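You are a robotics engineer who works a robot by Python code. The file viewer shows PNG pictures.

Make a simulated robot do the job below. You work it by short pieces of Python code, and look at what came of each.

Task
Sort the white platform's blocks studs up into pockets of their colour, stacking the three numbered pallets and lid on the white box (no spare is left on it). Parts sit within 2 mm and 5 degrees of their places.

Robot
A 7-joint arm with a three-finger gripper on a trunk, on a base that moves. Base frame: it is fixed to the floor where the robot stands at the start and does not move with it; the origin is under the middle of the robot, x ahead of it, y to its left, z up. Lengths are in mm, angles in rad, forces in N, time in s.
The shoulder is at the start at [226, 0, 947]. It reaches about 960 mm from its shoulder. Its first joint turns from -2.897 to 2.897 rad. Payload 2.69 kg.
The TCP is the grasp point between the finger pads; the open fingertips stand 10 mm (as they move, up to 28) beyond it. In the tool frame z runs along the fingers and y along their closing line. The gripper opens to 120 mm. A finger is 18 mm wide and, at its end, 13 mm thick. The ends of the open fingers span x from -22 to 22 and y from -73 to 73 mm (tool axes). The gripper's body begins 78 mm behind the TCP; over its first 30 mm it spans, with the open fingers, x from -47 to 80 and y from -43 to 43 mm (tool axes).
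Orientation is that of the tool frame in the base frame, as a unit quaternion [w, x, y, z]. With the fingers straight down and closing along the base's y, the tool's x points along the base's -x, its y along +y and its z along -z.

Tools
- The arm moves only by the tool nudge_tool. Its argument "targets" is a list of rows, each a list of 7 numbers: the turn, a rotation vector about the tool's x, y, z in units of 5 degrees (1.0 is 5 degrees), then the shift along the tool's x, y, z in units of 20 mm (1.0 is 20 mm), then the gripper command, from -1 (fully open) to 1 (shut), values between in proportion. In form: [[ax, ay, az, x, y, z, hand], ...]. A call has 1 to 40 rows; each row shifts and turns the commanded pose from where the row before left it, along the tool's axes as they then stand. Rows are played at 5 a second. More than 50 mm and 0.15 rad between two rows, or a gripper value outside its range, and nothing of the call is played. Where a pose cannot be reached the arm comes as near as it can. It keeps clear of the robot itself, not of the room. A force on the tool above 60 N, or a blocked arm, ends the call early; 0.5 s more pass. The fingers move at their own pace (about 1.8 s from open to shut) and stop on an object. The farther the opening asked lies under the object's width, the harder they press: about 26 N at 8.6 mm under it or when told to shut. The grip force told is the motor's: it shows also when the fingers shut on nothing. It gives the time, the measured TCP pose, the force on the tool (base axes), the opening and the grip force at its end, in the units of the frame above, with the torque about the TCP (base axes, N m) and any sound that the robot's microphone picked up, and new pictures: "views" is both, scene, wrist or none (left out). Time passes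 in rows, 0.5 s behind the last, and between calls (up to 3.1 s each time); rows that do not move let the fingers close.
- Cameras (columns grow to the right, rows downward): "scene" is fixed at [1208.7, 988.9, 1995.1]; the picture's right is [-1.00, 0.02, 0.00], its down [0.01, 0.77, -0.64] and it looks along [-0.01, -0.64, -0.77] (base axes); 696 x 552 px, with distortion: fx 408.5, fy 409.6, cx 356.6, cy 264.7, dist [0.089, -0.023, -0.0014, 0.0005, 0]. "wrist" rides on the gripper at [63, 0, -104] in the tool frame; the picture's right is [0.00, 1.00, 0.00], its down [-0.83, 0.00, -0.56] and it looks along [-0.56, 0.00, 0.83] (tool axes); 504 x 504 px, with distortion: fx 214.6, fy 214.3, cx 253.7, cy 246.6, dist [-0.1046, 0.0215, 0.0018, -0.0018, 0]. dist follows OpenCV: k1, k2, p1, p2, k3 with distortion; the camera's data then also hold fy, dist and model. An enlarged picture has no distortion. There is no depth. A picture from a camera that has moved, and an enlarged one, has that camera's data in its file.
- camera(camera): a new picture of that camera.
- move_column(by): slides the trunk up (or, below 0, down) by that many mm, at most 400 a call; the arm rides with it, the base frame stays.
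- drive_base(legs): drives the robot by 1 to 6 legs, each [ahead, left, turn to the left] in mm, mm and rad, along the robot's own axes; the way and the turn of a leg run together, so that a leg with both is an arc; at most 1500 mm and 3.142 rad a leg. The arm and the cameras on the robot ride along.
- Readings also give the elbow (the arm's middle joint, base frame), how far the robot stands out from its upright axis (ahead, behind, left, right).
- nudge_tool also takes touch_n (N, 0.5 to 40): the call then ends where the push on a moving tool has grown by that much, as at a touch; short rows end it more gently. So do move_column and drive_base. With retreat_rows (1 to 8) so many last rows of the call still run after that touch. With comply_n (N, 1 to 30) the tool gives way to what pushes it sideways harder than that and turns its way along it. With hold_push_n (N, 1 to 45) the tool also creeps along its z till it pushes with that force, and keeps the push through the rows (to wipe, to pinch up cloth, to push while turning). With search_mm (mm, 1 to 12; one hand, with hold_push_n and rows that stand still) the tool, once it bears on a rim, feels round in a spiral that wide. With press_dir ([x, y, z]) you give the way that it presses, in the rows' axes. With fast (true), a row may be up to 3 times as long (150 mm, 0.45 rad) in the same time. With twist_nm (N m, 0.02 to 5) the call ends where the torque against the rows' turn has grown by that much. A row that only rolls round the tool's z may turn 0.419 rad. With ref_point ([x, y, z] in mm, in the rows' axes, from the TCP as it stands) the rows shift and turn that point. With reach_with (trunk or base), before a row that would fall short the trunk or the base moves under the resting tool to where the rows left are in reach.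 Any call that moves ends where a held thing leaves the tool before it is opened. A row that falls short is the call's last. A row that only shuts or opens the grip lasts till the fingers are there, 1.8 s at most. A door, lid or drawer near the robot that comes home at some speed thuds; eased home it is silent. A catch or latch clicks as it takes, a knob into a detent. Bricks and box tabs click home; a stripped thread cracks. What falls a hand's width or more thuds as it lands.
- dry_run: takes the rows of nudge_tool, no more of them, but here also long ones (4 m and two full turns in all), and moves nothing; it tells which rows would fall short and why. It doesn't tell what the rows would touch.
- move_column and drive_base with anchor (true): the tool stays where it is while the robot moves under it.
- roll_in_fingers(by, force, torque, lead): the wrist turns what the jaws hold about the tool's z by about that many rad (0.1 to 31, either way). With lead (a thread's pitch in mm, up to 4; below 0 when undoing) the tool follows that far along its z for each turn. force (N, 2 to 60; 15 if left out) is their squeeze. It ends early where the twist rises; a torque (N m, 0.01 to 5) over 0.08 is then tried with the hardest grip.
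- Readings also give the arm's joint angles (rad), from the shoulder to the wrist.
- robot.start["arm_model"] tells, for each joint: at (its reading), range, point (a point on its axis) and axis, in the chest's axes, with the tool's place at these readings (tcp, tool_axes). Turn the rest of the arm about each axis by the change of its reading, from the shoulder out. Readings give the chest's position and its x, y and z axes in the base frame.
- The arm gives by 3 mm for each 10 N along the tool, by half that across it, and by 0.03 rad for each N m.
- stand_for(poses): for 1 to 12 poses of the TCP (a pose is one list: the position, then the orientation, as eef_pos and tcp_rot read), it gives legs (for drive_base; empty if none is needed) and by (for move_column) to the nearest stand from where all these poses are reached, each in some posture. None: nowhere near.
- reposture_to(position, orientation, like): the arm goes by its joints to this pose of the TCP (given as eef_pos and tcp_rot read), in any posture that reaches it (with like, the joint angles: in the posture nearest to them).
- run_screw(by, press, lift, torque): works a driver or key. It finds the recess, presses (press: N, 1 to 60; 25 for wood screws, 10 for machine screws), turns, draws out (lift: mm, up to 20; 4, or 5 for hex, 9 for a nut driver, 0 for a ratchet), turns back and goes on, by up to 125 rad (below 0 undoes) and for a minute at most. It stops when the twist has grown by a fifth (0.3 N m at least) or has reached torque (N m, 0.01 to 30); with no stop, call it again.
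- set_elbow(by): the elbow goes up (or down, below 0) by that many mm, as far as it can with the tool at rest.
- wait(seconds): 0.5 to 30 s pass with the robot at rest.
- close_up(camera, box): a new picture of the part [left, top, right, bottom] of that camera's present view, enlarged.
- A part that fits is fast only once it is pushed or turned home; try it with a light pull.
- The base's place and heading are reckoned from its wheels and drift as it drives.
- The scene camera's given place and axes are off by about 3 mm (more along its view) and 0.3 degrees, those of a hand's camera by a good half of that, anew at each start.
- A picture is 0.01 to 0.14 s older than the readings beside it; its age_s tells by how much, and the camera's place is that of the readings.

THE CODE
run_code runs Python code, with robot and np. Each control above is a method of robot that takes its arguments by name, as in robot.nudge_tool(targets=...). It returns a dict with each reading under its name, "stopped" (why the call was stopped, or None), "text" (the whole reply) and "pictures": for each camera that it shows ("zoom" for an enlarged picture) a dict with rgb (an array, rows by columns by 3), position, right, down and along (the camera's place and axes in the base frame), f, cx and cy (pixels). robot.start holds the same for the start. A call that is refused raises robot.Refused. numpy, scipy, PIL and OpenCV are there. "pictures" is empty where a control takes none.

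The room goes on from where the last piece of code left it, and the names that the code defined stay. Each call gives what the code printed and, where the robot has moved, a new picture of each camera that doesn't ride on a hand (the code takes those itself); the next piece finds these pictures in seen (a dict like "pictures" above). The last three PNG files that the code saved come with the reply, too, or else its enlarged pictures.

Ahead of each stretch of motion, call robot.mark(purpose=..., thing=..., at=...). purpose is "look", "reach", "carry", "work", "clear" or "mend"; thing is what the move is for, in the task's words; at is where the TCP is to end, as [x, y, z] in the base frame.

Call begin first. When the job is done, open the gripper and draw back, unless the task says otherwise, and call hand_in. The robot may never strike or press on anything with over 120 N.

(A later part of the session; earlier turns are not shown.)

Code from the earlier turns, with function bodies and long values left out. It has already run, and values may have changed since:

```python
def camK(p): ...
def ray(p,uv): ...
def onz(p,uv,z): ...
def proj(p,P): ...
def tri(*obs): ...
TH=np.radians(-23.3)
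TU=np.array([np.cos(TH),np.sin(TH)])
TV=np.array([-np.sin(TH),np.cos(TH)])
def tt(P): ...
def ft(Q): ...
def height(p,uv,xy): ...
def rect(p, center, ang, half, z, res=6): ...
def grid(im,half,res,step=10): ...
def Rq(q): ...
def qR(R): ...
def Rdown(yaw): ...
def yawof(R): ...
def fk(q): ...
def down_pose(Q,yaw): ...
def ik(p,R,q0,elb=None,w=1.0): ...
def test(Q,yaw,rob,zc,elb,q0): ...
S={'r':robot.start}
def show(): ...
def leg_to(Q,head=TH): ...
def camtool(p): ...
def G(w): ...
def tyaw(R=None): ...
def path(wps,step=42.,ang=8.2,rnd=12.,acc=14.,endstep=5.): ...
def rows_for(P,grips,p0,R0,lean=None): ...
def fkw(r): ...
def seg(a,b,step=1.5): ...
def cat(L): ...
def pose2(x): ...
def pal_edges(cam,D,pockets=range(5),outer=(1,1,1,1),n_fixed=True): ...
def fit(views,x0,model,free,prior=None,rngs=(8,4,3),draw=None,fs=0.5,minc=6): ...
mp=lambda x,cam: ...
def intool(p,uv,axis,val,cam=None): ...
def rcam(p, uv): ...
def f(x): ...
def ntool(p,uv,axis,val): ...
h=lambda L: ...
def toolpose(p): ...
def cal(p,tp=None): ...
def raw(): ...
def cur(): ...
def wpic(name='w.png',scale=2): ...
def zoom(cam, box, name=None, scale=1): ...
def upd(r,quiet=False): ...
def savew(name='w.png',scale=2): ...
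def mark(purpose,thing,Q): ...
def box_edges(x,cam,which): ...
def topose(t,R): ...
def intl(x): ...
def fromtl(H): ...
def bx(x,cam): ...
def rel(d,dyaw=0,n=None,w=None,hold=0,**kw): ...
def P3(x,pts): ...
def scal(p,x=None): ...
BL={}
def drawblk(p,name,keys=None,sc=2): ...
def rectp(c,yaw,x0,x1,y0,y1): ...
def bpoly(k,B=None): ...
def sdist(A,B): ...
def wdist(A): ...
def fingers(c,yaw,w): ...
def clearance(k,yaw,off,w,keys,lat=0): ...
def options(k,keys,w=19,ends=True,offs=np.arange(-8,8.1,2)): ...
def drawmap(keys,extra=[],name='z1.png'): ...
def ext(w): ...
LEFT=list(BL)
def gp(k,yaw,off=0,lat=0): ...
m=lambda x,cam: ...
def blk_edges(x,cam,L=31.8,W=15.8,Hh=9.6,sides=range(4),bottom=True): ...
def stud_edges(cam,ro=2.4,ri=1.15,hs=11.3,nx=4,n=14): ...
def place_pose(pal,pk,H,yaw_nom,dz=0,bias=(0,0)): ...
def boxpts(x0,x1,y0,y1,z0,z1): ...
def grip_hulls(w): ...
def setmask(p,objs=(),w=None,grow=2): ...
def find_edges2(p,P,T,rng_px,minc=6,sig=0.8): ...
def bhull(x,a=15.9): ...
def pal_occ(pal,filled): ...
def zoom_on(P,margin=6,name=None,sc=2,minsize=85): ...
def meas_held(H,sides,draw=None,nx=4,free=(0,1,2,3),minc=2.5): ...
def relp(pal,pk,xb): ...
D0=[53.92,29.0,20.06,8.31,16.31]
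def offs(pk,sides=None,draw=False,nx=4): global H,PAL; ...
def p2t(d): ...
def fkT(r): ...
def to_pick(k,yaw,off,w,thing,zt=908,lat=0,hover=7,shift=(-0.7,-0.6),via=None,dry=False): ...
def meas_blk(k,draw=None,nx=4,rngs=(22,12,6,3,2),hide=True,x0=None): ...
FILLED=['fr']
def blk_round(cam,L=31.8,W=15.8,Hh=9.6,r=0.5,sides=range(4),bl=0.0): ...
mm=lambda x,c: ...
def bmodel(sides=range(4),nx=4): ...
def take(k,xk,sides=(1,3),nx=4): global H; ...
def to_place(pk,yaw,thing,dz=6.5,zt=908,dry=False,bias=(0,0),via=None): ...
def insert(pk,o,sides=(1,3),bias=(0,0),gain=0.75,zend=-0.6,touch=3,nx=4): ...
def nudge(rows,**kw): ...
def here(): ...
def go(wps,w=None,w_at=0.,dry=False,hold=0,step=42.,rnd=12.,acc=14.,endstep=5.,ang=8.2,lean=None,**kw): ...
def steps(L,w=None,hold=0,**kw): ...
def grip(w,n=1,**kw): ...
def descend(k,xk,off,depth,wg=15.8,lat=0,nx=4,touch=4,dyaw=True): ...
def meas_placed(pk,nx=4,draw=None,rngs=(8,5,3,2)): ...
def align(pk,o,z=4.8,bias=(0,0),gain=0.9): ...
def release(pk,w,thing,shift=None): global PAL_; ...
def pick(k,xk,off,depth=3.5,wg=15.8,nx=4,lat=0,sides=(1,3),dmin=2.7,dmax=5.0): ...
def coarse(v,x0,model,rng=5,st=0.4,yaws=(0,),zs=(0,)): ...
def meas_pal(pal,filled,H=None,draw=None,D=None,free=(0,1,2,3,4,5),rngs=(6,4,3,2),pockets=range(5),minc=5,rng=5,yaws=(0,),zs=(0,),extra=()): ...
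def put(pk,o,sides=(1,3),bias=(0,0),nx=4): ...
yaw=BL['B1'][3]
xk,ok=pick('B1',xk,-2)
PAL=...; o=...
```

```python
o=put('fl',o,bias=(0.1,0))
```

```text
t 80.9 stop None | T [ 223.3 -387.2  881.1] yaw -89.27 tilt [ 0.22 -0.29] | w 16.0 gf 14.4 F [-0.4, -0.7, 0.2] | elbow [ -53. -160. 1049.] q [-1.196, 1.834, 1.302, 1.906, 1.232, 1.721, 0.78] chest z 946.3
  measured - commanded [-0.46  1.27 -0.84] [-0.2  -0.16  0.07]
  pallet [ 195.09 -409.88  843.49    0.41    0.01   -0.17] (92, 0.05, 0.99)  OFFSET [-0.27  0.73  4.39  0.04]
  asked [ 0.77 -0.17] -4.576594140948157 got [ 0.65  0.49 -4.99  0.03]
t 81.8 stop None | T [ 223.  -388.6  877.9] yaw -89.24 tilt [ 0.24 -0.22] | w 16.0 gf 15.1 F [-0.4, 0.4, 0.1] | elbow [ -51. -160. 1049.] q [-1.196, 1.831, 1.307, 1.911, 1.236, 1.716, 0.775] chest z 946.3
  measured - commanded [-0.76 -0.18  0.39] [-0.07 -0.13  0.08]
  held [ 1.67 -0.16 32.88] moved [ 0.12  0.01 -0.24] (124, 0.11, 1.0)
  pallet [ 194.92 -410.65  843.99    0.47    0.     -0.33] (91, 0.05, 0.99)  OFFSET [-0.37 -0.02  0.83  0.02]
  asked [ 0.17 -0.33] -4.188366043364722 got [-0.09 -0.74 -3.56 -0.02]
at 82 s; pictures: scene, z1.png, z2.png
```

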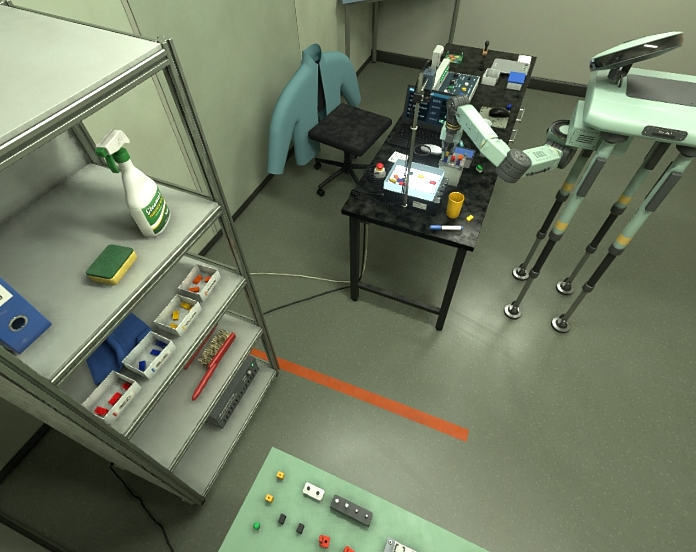

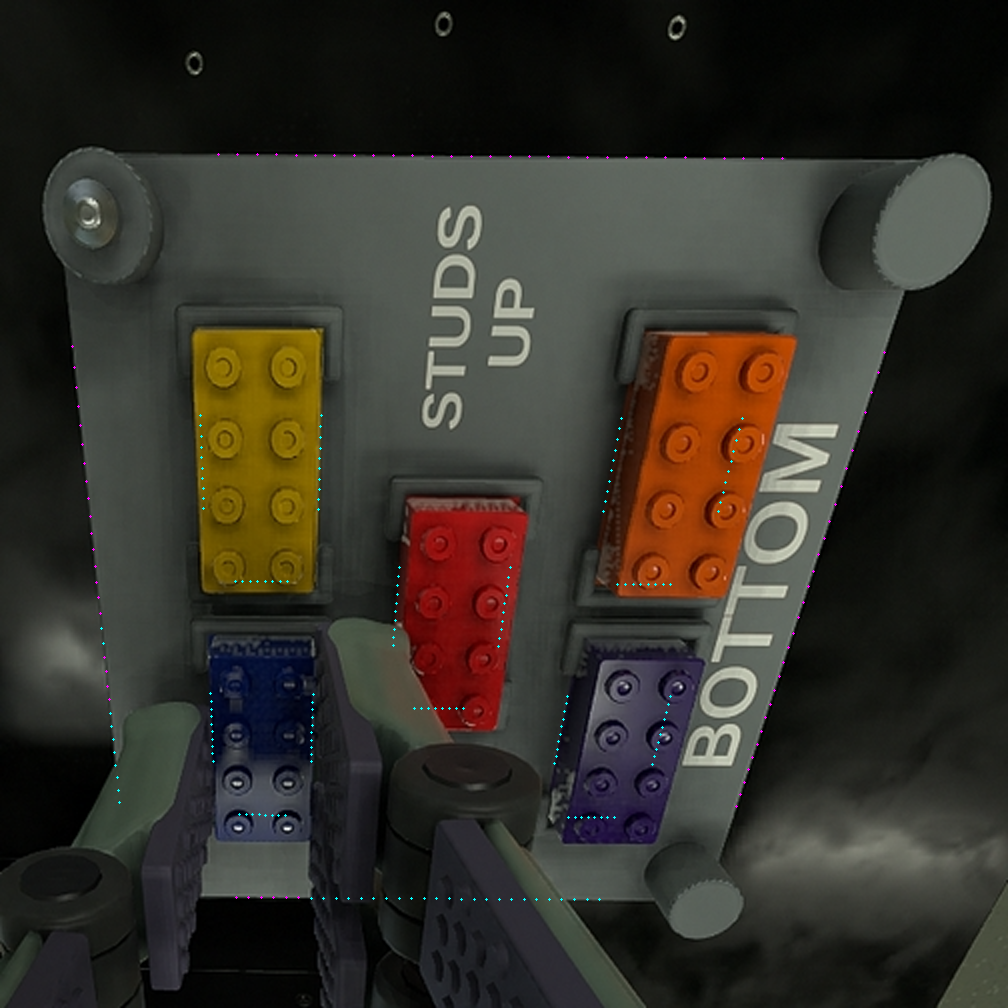

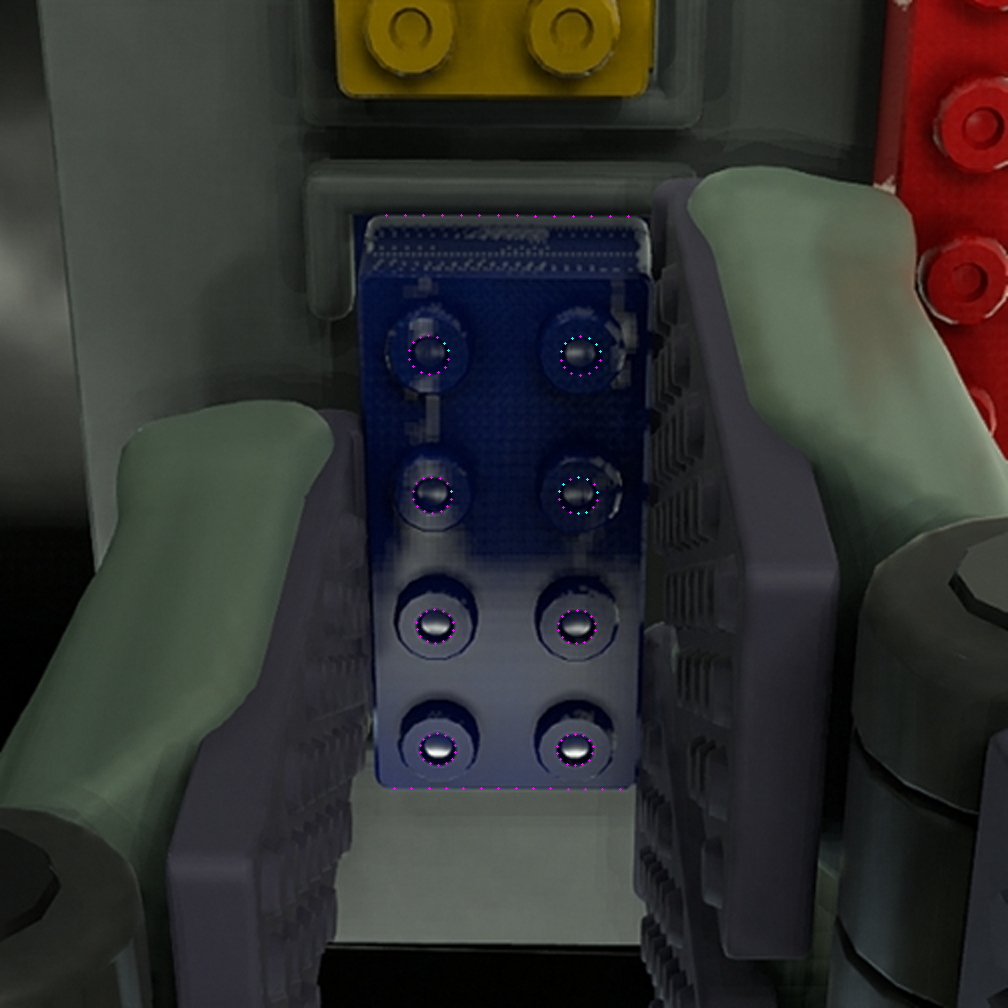

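```python
release('fl',19.2,'blue block',shift=(0.4,0))
p=here()
mark('reach','pallet 2',[484,-1563,755])
r=go([[p[0],p[1],915,p[3]],[190,-405,965,-130],[150,-420,1000,-175]],w=117,w_at=1.0,rnd=12)
savew()
x,q,v=meas_pal(PAL,FILLED,None,'z1.png');PAL=x[:6];print(PAL,q)
for k in FILLED: print('  ',k,*meas_placed(k,rngs=(5,3,2)))
```

```text
t 82.4 stop None | T [ 223.3 -389.1  878. ] yaw -89.24 tilt [ 0.23 -0.22] | w 19.3 gf 0.1 F [-0.5, 0.4, -0.4] | elbow [ -51. -160. 1049.] q [-1.194, 1.831, 1.309, 1.911, 1.236, 1.716, 0.775] chest z 946.3
  measured - commanded [-0.69 -0.57  0.37] [-0.05 -0.08  0.05]
   fr [ 0.18 -0.21 -0.    0.22] (111, 0.08, 1.0)
   c [-0.39  0.28  0.    0.01] (57, 0.08, 1.0)
   nl [ 0.07 -0.   -0.    0.95] (38, 0.48, 0.95)
   nr [-0.07  0.05  0.    0.11] (46, 0.36, 0.96)
   fl [-0.36 -0.28  0.   -0.08] (93, 0.05, 1.0)
t 85.8 stop None | T [ 150.  -418.  1000.6] yaw -174.97 tilt [ 0.19 -0.03] | w 116.5 gf 0.1 F [-0.2, -0.4, -0.5] | elbow [ -68. -173. 1090.] q [-1.215, 1.929, 0.99, 1.934, 0.997, 1.936, 2.115] chest z 945.7
  measured - commanded [-0.01  2.02  0.55] [-0.03 -0.19  0.03]
[ 195.11 -409.76  844.17    0.55   -0.1    -0.06] (95, 0.03, 1.0)
   fr [ 0.26 -0.33 -0.    0.22] (104, 0.19, 1.0)
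   c [-0.35  0.16  0.   -0.04] (98, 0.21, 1.0)
   nl [-0.12  0.33  0.    0.11] (91, 0.15, 0.93)
   nr [-0.39 -0.23  0.    0.02] (112, 0.28, 1.0)
   fl [-0.2  -0.31 -0.   -0.03] (79, 0.12, 1.0)
at 86 s; pictures: scene, z2.png, w.png, z1.png
```

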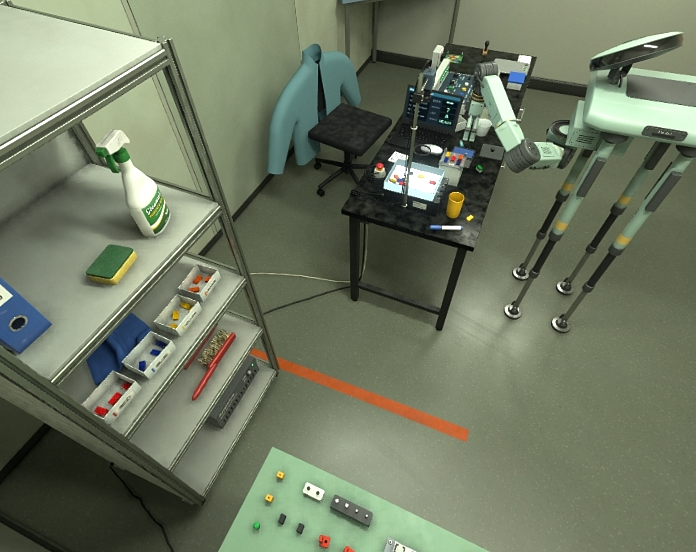

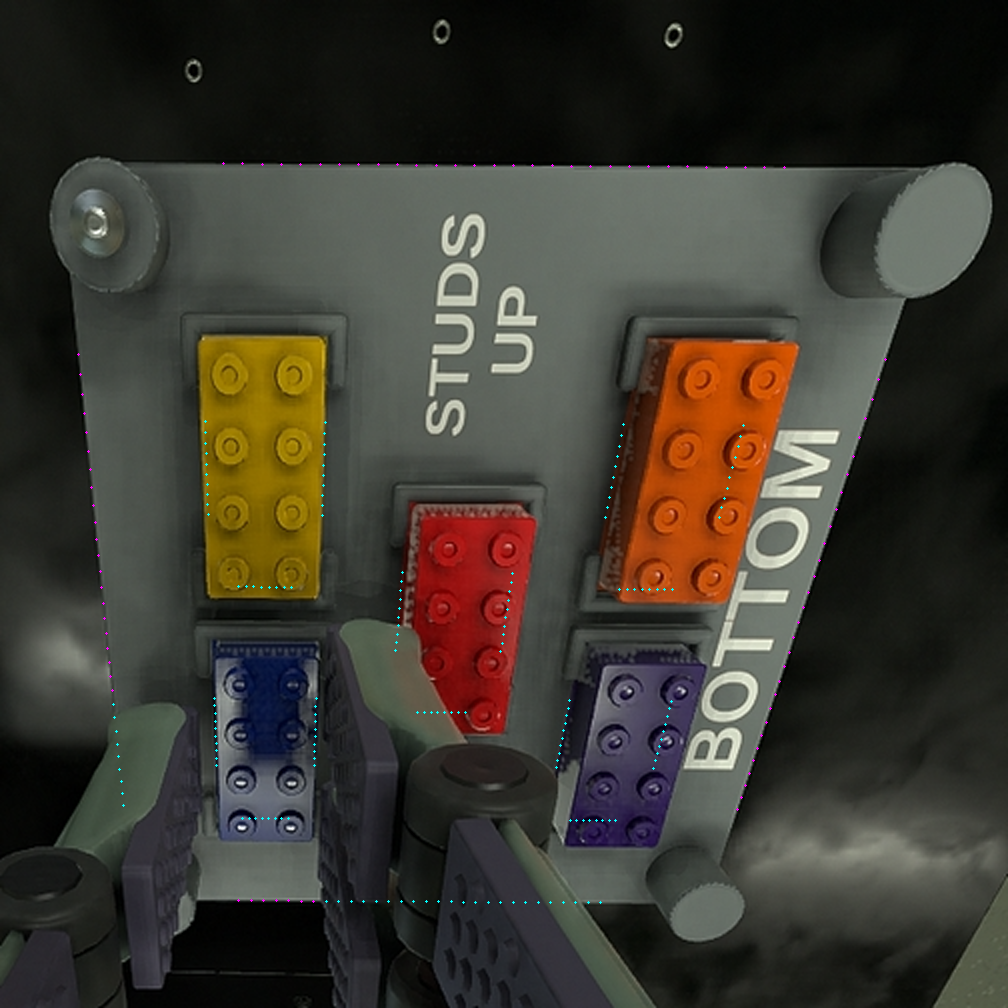

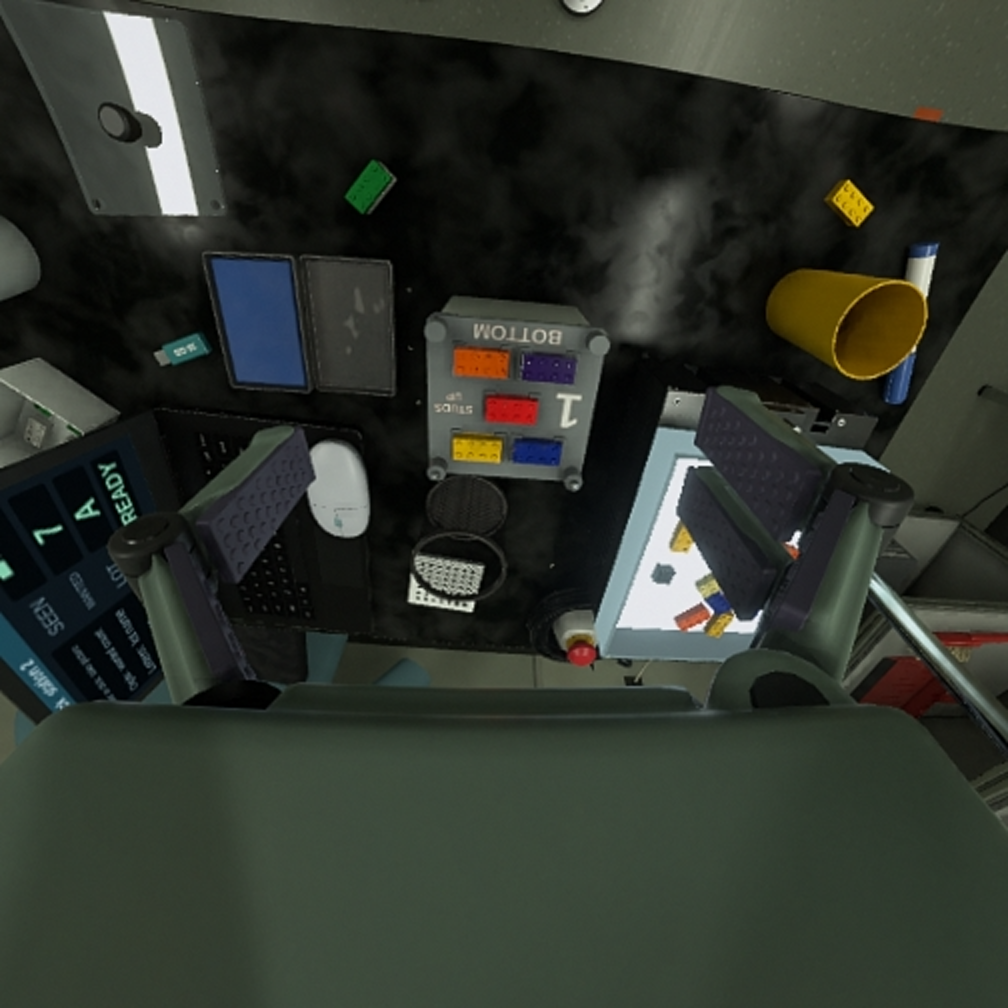

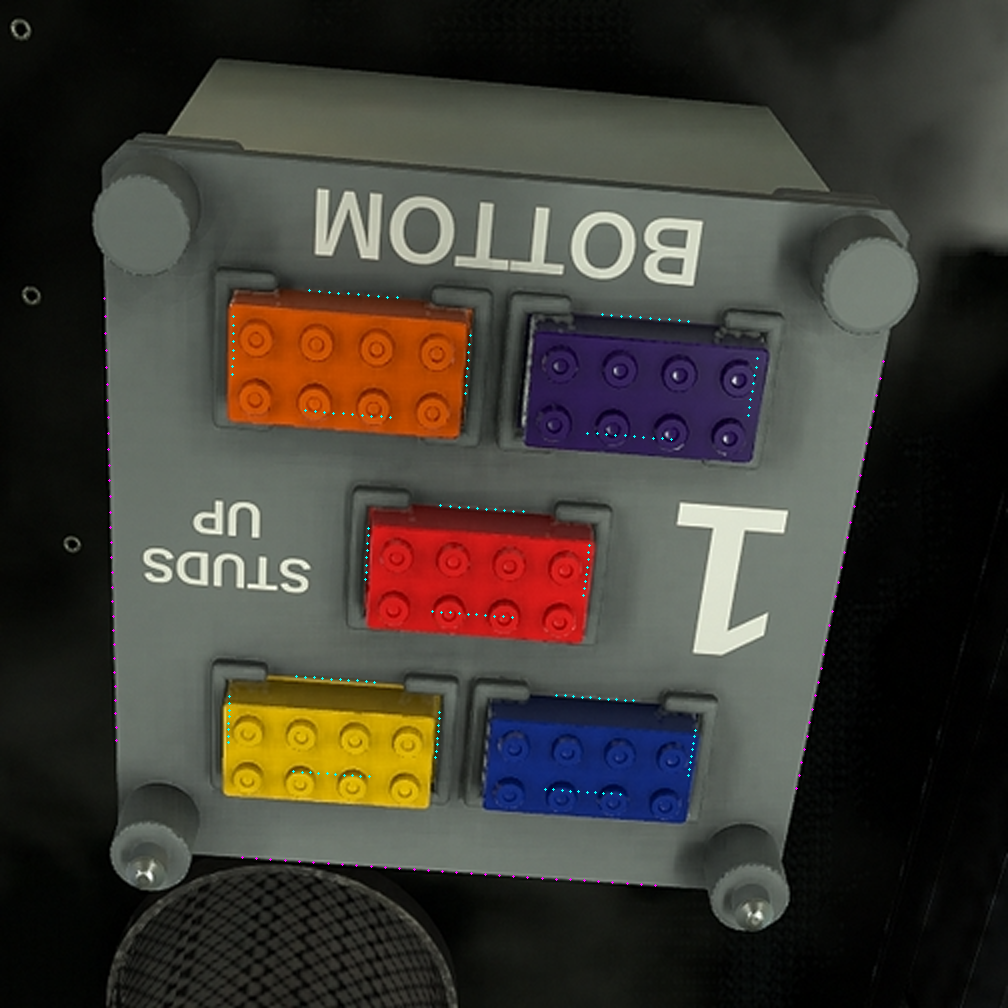

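```python
V1=v;PAL1=PAL.copy();W1=S['w']
def inpal(p,uv,pal,z):
    t,R=pose2(pal);return (onz(p,uv,t[2]+z)-t)@R
for z in (19,20,21,22): print(z,inpal(V1,h([(145,873),(753,913)]),PAL1,z)[:,:2].tolist())
for z in (13,14,15): print(z,inpal(V1,h([(141,223),(869,286)]),PAL1,z)[:,:2].tolist())
def drive(Q,head=TH):
    leg=leg_to(Q,head);print(leg);r=robot.drive_base(legs=[leg]);upd(r);S['cmd']=cur();print('  robot at',tt(r['robot x, y, heading'][:2]+[0]),np.degrees(r['robot x, y, heading'][2]-TH));return r
STAND1=tt(S['r']['robot x, y, heading'][:2]+[0])[:2];HEAD1=S['r']['robot x, y, heading'][2];print(STAND1,HEAD1)
r=drive([-365,-1600],HEAD1)
savew()
```

```text
19 [[46.31396904727456, -46.92433189612056], [46.0426477638703, 46.56038045784408]]
20 [[45.681254493169064, -46.77411665261124], [45.41105351418214, 46.3245908332664]]
21 [[45.04853993906346, -46.623901409101975], [44.779459264494086, 46.08880120868876]]
22 [[44.41582538495797, -46.47368616559265], [44.14786501480593, 45.85301158411107]]
13 [[-47.41530212006404, -46.876547247914615], [-47.08639501464045, 46.87193268064231]]
14 [[-47.6550620923279, -46.730156066645165], [-47.327480234932395, 46.64058806323245]]
15 [[-47.89482206459188, -46.583764885375764], [-47.568565455224324, 46.40924344582253]]
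[-438.78 -469.23] -0.411
[78.68903626484348, -1130.443082149425, 0.0]
t 95.0 stop None | T [  203.4 -1546.6  1000.7] yaw -175.90 tilt [ 0.13 -0.05] | w 116.5 gf 0.1 F [-0.9, 0.9, 0.0] | elbow [  -11. -1295.  1092.] q [-1.215, 1.929, 0.99, 1.932, 0.997, 1.936, 2.114] chest z 946.4
  robot at [ -388.12 -1586.5      0.  ] -1.2798894111123151
at 95 s; pictures: scene, w.png
```

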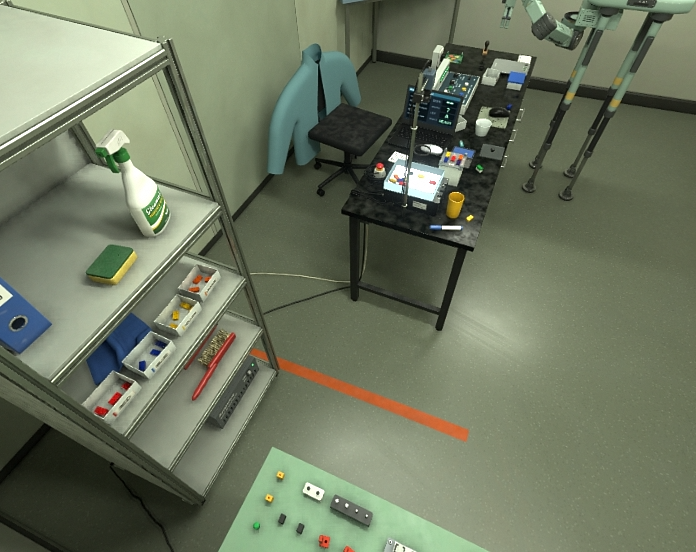

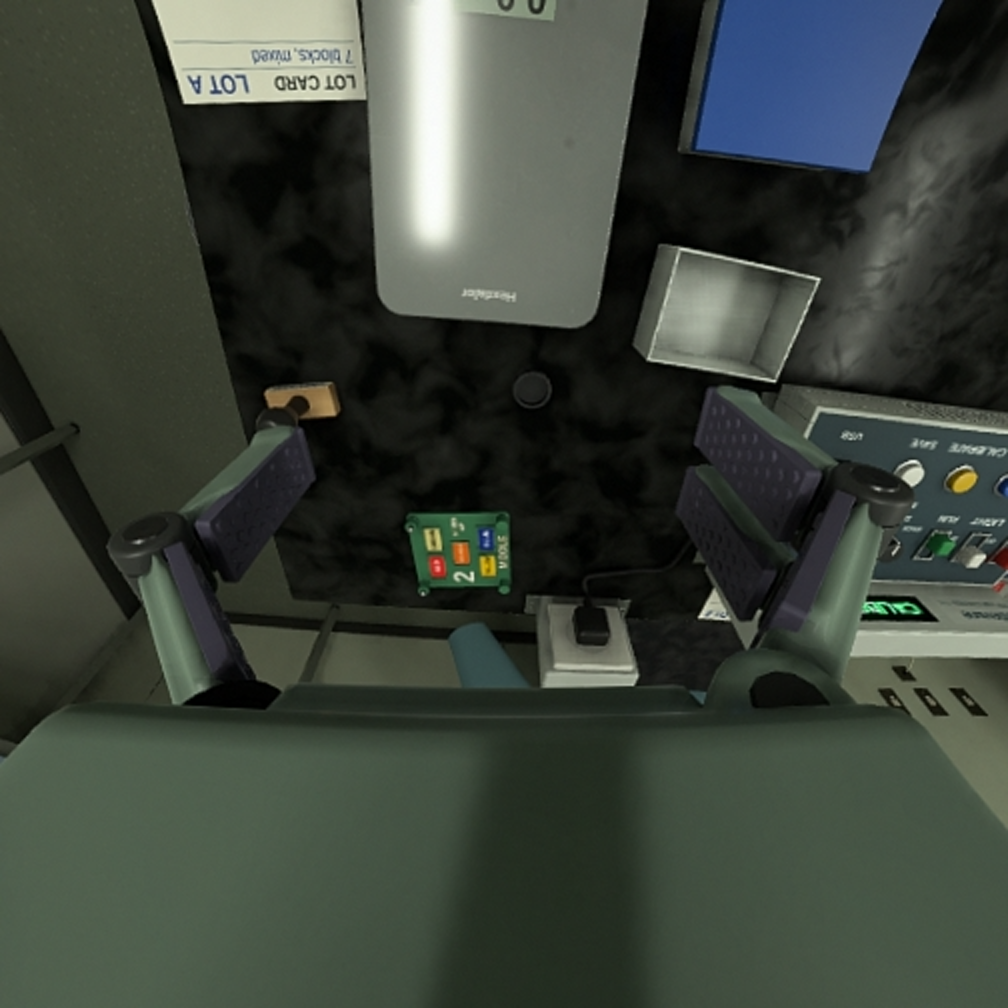

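```python
M1=zoom('wrist',[188,235,273,320],'z1.png',2)
M2=zoom('wrist',[230,250,350,370],'z2.png',2)
c=tt(onz(S['w'],(230,276.5),744));print(c)
print('post foot',tt(onz(S['w'],[(268,298),(313,300)],740)))
print('ctrl',tt(onz(S['w'],[(390,192),(345,283)],740)))
x,q,v=meas_pal(np.r_[c,-84.5,0,0],[],None,'z3.png',yaws=np.arange(-4,4.1,1),free=(0,1,2,3));print(x,q);PAL2=x[:6]
```

```text
[  468.45 -1579.15   744.  ]
post foot [[  536.   -1485.53   740.  ]
 [  536.13 -1371.79   740.  ]]
ctrl [[  247.16 -1291.54   740.  ]
 [  473.94 -1307.96   740.  ]]
[  467.14 -1577.92   744.97   -84.49     0.       0.      53.92    29.      20.06     8.31    16.31] (199, 0.2, 1.0)
at 95 s; pictures: z1.png, z2.png, z3.png
```

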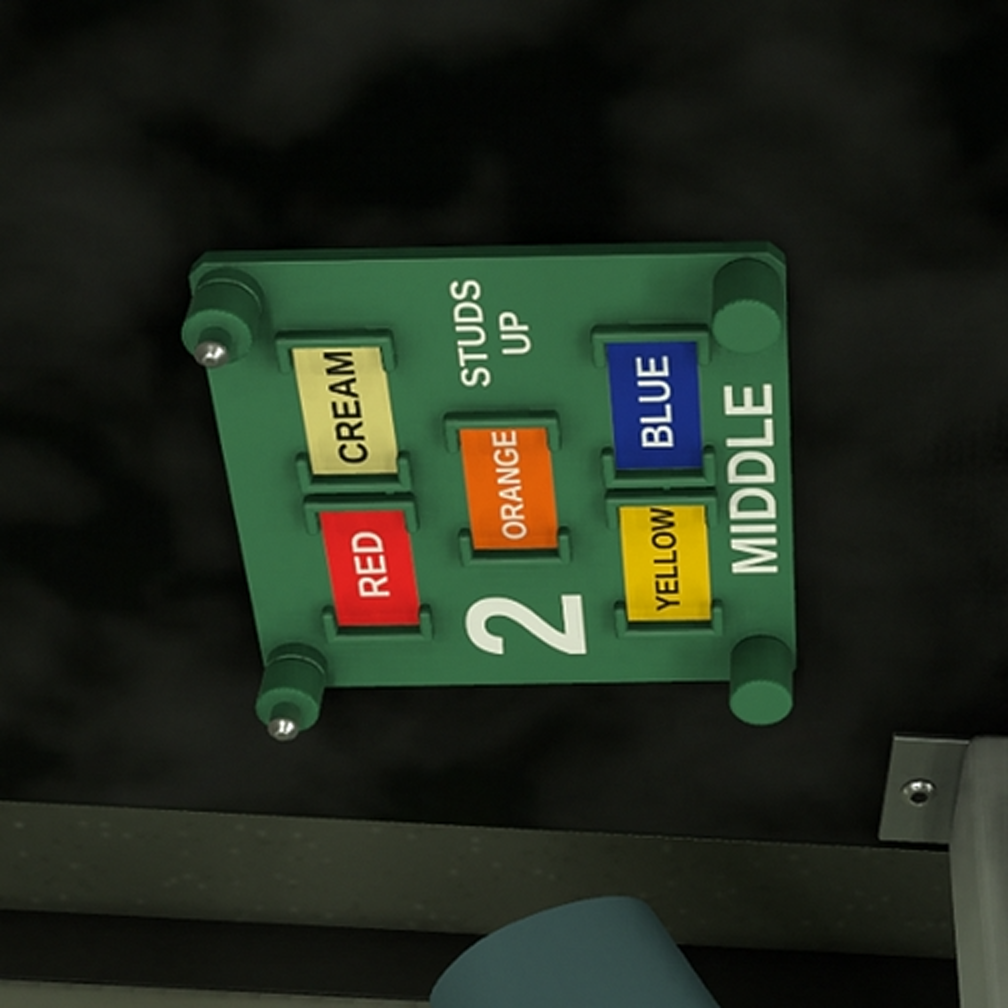

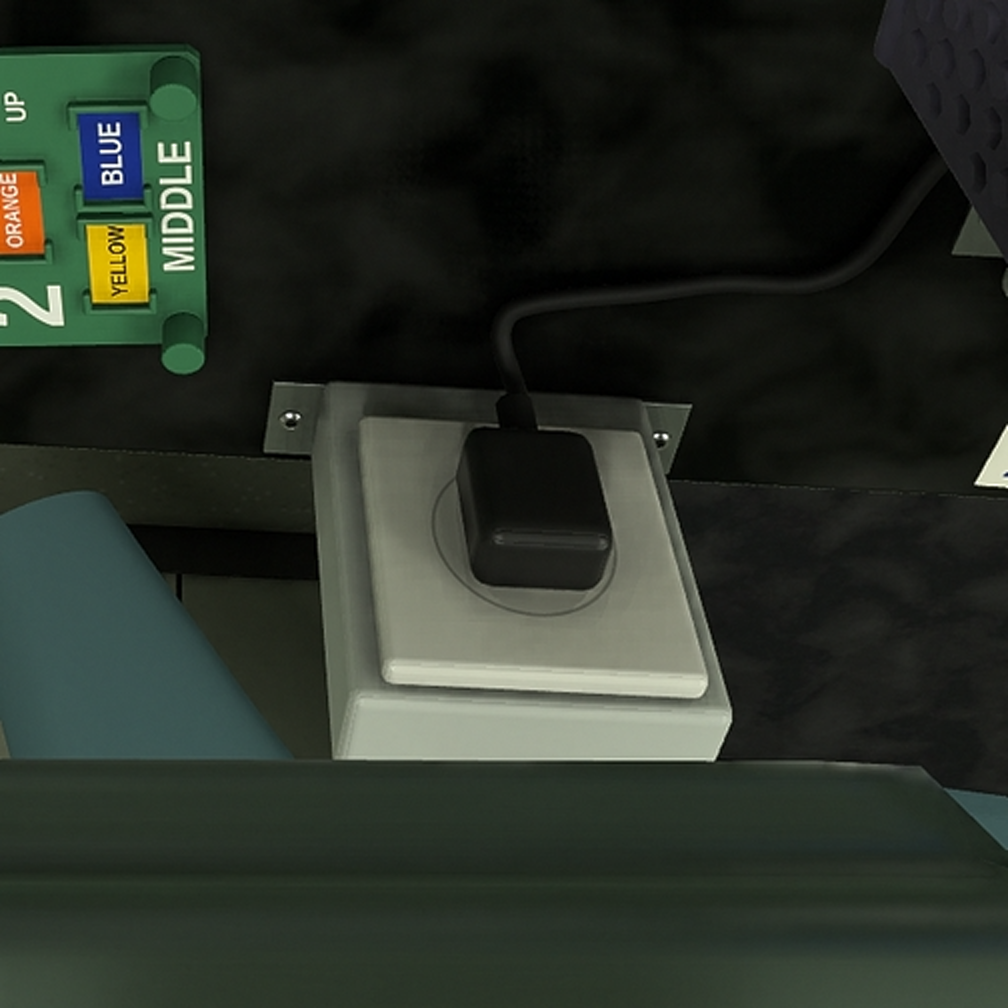

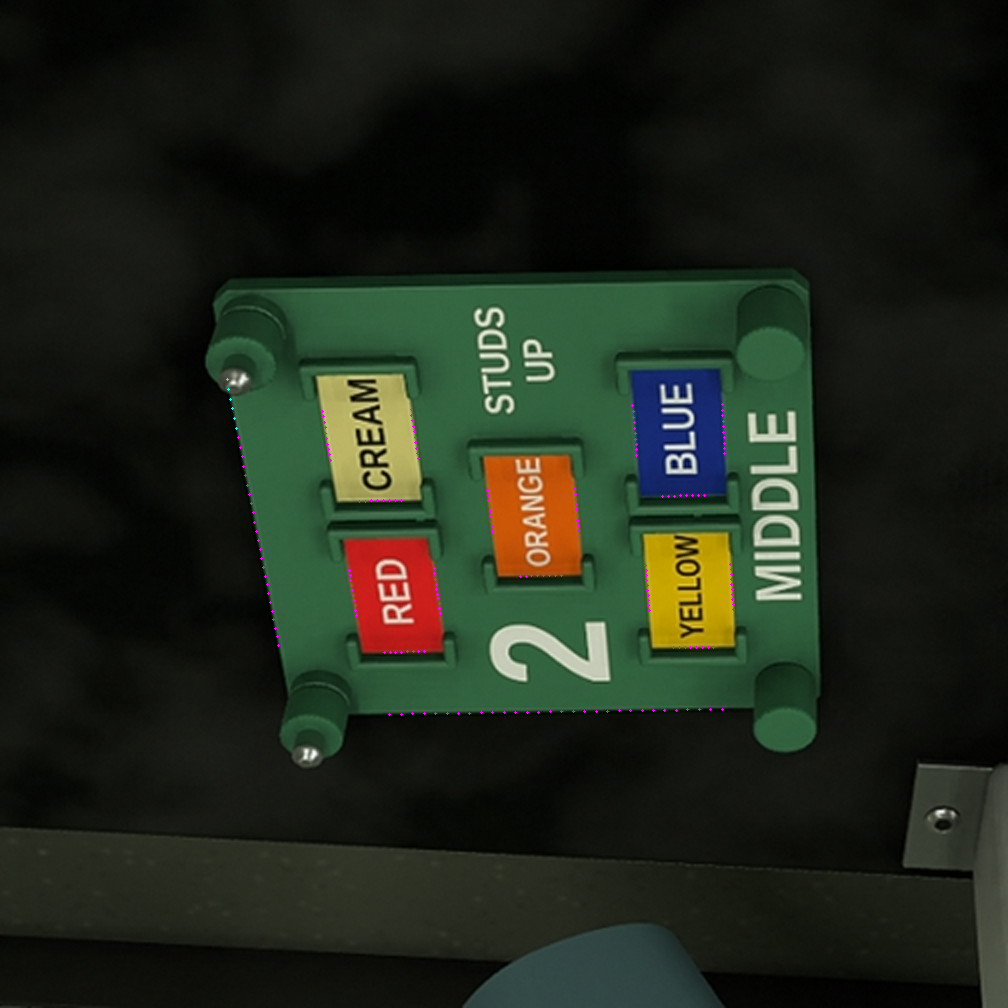

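```python
mark('reach','pallet 2',[467,-1578,757])
p=here()
r=go([[400,-1570,900,-174.8],[467,-1578,830,-174.5],[467,-1578,790,-174.5]],step=45,rnd=18)
savew()
x,q,v=meas_pal(PAL2,[],None,'z1.png');print(x,q);PAL2=x[:6];print(intl(PAL2)[0],(PAL2[3]-tyaw()))
```

```text
t 97.8 stop None | T [  468.9 -1577.6   791. ] yaw -174.59 tilt [0.13 0.08] | w 116.5 gf 0.1 F [0.6, 0.0, 1.2] | elbow [  154. -1410.   986.] q [-0.649, 1.684, 1.51, 1.201, 1.487, 1.669, 2.466] chest z 946.4
  measured - commanded [1.87 0.43 0.96] [ 0.08 -0.13 -0.09]
[  467.19 -1576.59   744.45   -84.48     0.05     0.16    53.92    29.      20.06     8.31    16.31] (235, 0.16, 1.0)
[ 1.66  1.03 46.51] 90.11130820359689
at 98 s; pictures: scene, w.png, z1.png
```

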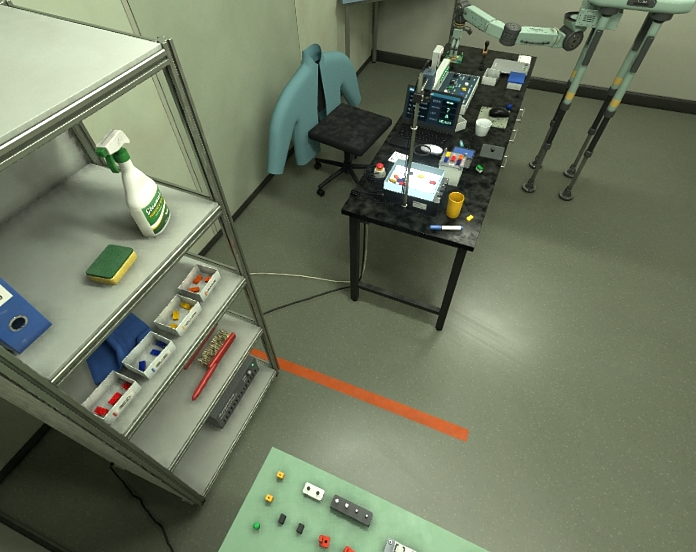

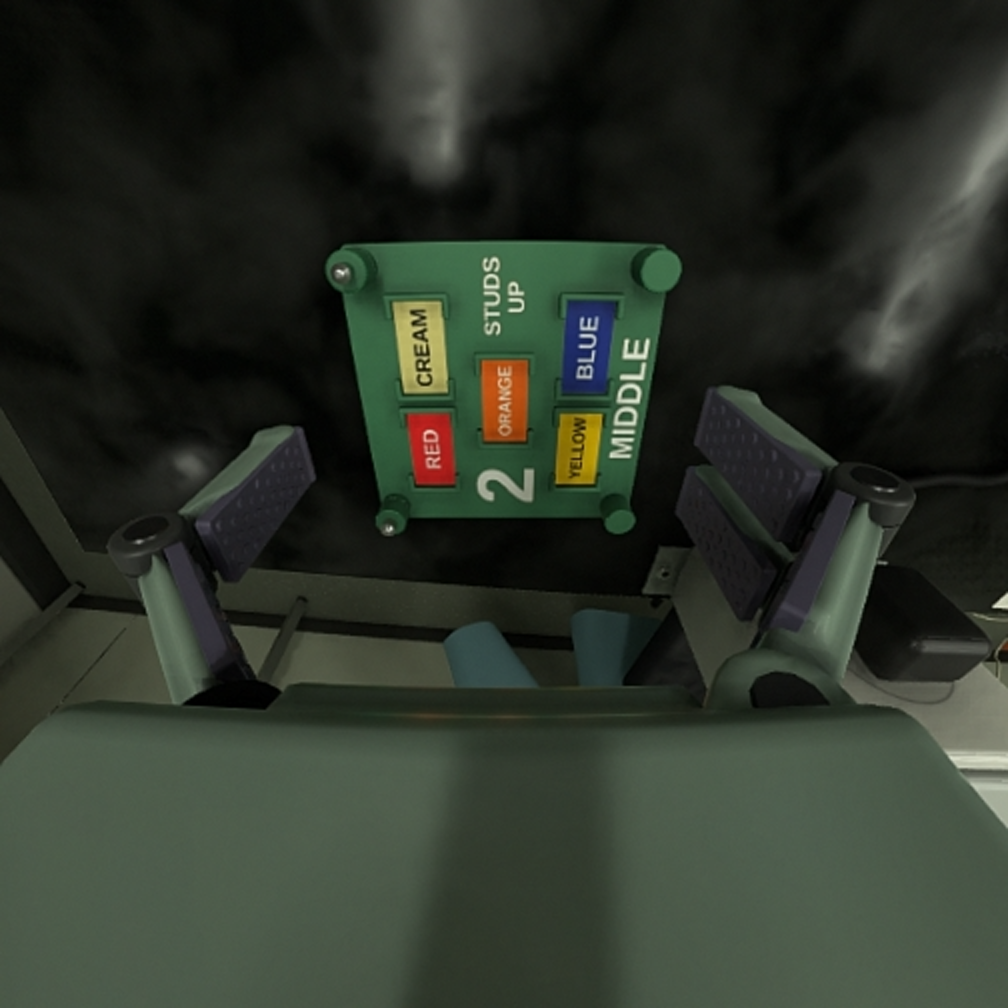

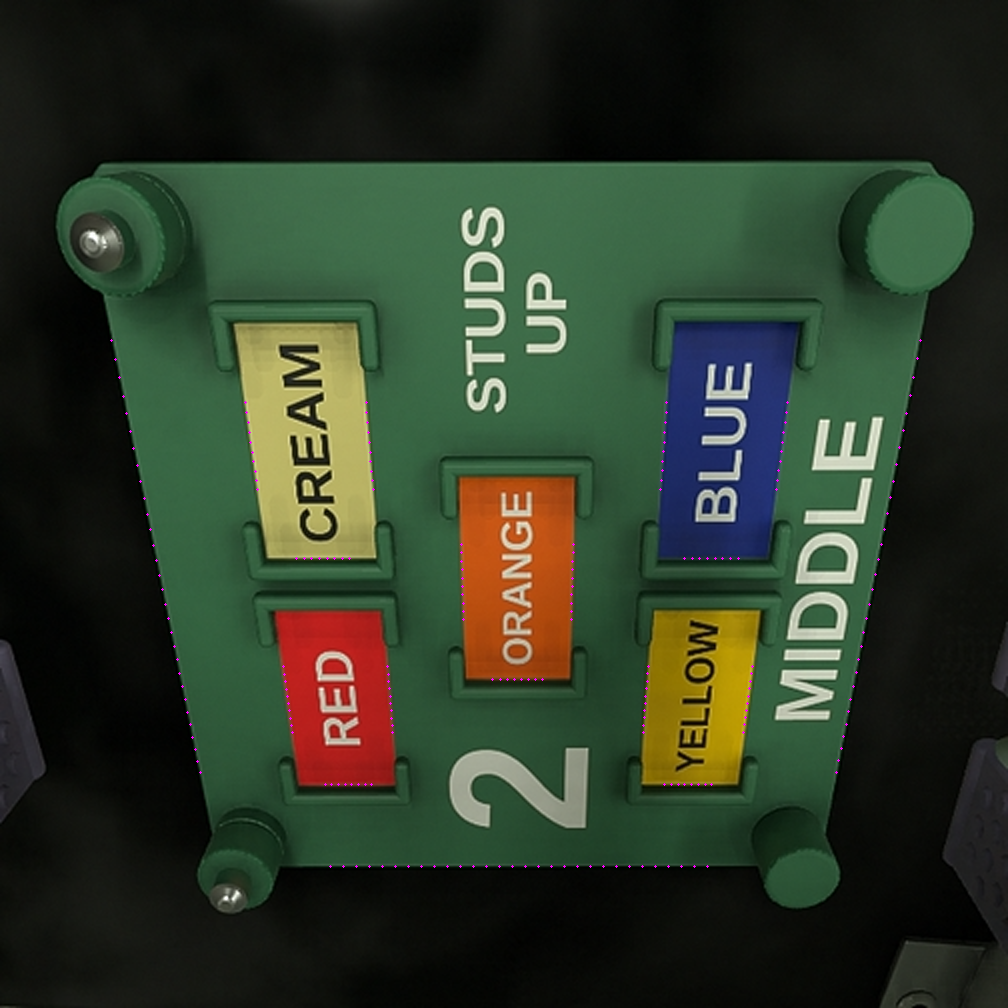

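```python
def tool2tab(d): D=cur()[1]@np.array(d,float);return np.r_[D[:2]@TU,D[:2]@TV,D[2]]
d=tool2tab(intl(PAL2)[0]-[0,0,12.2]);print(d)
r=steps([[d[0]*.5,d[1]*.5,d[2]*.2,0],[d[0]*.5,d[1]*.5,d[2]*.32,0],[0,0,d[2]*.26,0],[0,0,d[2]*.15,0],[0,0,d[2]*.07,0]])
x,q,v=meas_pal(PAL2,[],None,'z1.png');print(x,q);PAL2=x[:6];print(intl(PAL2)[0],(PAL2[3]-tyaw()))
```

```text
[ -1.7    0.95 -34.31]
t 99.1 stop None | T [  466.7 -1576.3   756. ] yaw -174.60 tilt [ 0.07 -0.02] | w 116.5 gf 0.0 F [0.0, -0.3, 0.0] | elbow [  152. -1406.   973.] q [-0.663, 1.641, 1.541, 1.234, 1.517, 1.621, 2.452] chest z 946.4
  measured - commanded [0.83 0.6  0.06] [-0.04 -0.03 -0.07]
[  467.24 -1575.58   744.31   -84.5     -0.1      0.11    53.92    29.      20.06     8.31    16.31] (235, 0.15, 1.0)
[-0.61  0.69 11.73] 90.09492221397646
at 99 s; pictures: scene, z1.png
```

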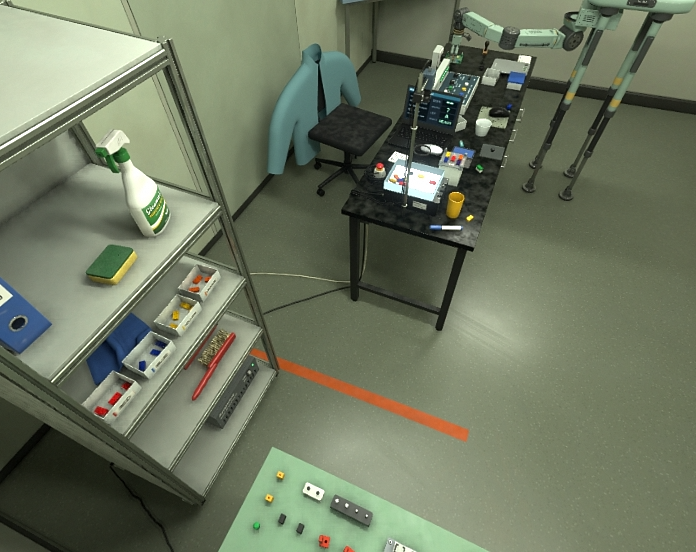

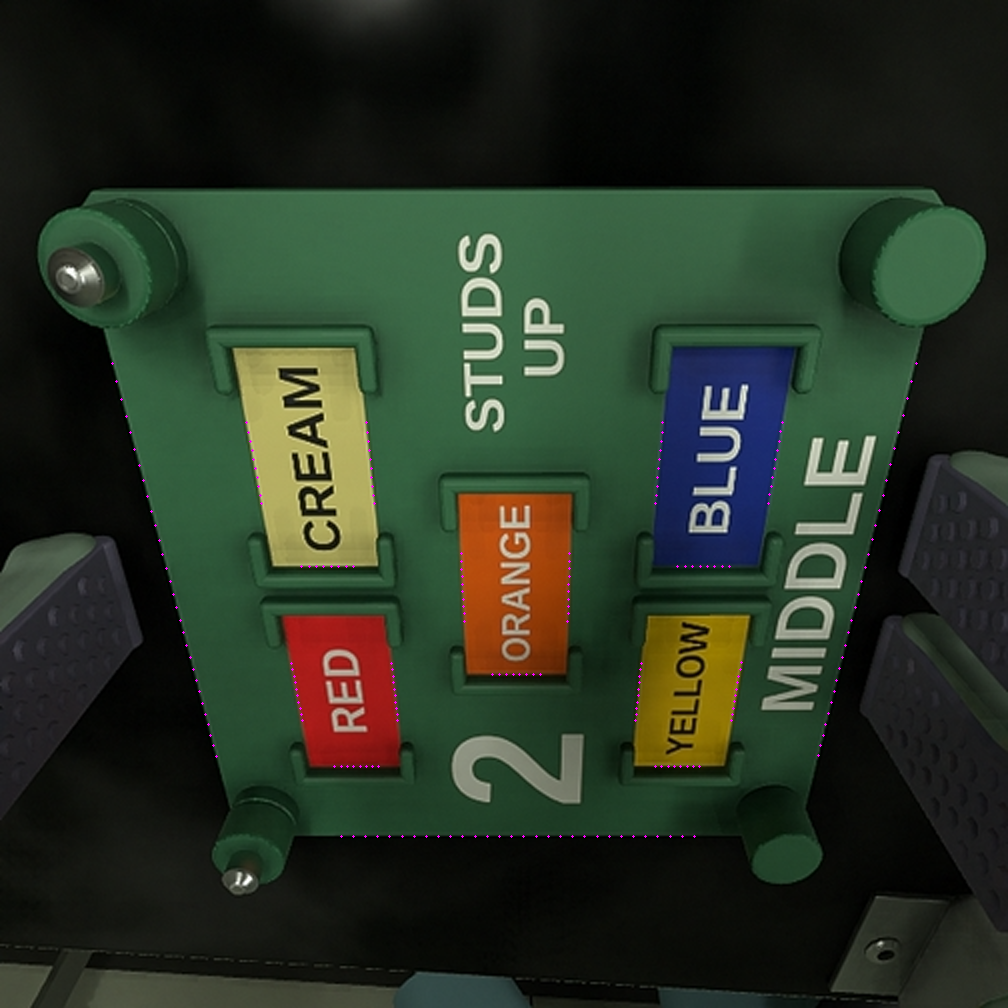

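```python
r=grip(100)
def meas_heldpal(Hp,draw=None,outer=(1,1,1,1)):
    x0=fromtl(Hp);v=zoom_on(P3(x0,boxpts(-54,54,-54,54,0,0)),10);setmask(v,pal_occ(x0,[]),grow=1)
    x,q=fit([v],list(x0)+D0,lambda x,c:pal_edges(c,x[6:11],outer=outer),[0,1,2,3,4,5],rngs=(10,6,3,2),draw=draw,minc=5)
    Hn=intl(x[:6]);print('  held pallet',Hn[0],'normal in tool',np.degrees(Hn[1][:2,2]),'yaw %.2f'%np.degrees(np.arctan2(Hn[1][1,0],Hn[1][0,0])),q);return Hn
HP=meas_heldpal(intl(PAL2),'z1.png',outer=(0,0,1,1))
```

```text
t 100.2 stop None | T [  466.7 -1576.3   756. ] yaw -174.59 tilt [ 0.07 -0.08] | w 107.9 gf 23.0 F [0.3, 0.4, 0.3] | elbow [  148. -1405.   973.] q [-0.663, 1.641, 1.541, 1.234, 1.517, 1.621, 2.452] chest z 946.4
  measured - commanded [ 0.62  0.44 -0.  ] [-0.09 -0.02 -0.05]
  held pallet [-0.26 -0.2  11.32] normal in tool [-0.42  0.1 ] yaw -89.83 (170, 0.13, 1.0)
at 100 s; pictures: scene, z1.png
```

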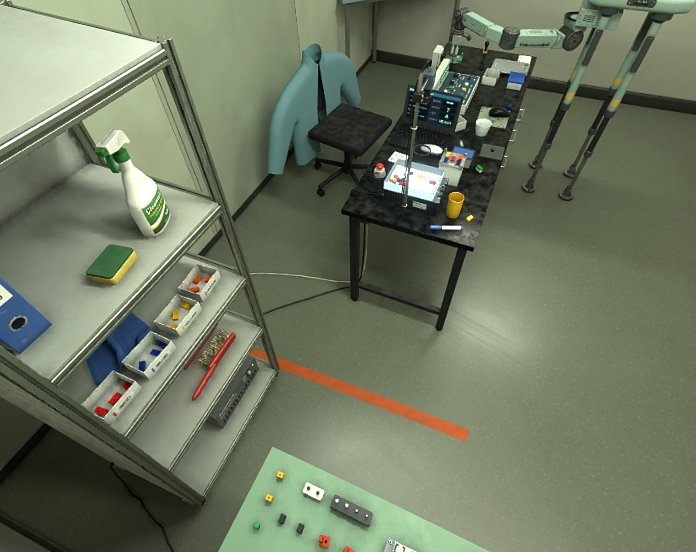

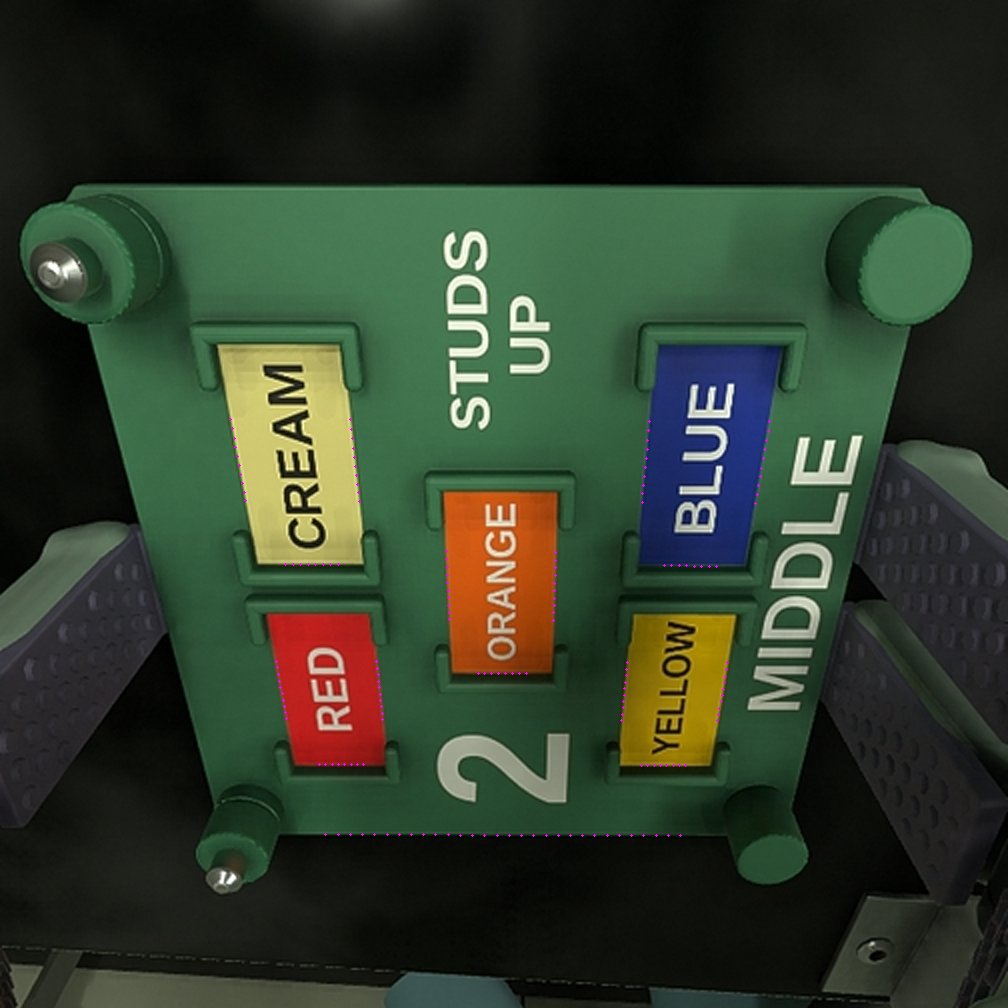

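```python
mark('carry','pallet 2',[195,-410,874])
p=here()
r=go([[p[0],p[1],815,p[3]],[400,-1640,900,-150],[235,-1778,1000,-90.5]],step=40,rnd=18,acc=10)
HP2=meas_heldpal(HP,'z1.png',outer=(0,0,1,1))
savew()
```

```text
t 103.9 stop None | T [  234.5 -1779.5   999.9] yaw -90.31 tilt [-0.21  0.04] | w 107.9 gf 23.1 F [0.7, 0.4, -0.5] | elbow [  118. -1452.  1134.] q [-0.593, 2.087, 1.213, 1.707, 0.99, 1.808, 0.272] chest z 944.2
  measured - commanded [-0.54 -1.45 -0.07] [0.04 0.21 0.19]
  held pallet [-0.14 -0.17 11.38] normal in tool [-0.28  0.31] yaw -89.88 (168, 0.13, 1.0)
at 104 s; pictures: scene, z1.png, w.png
```

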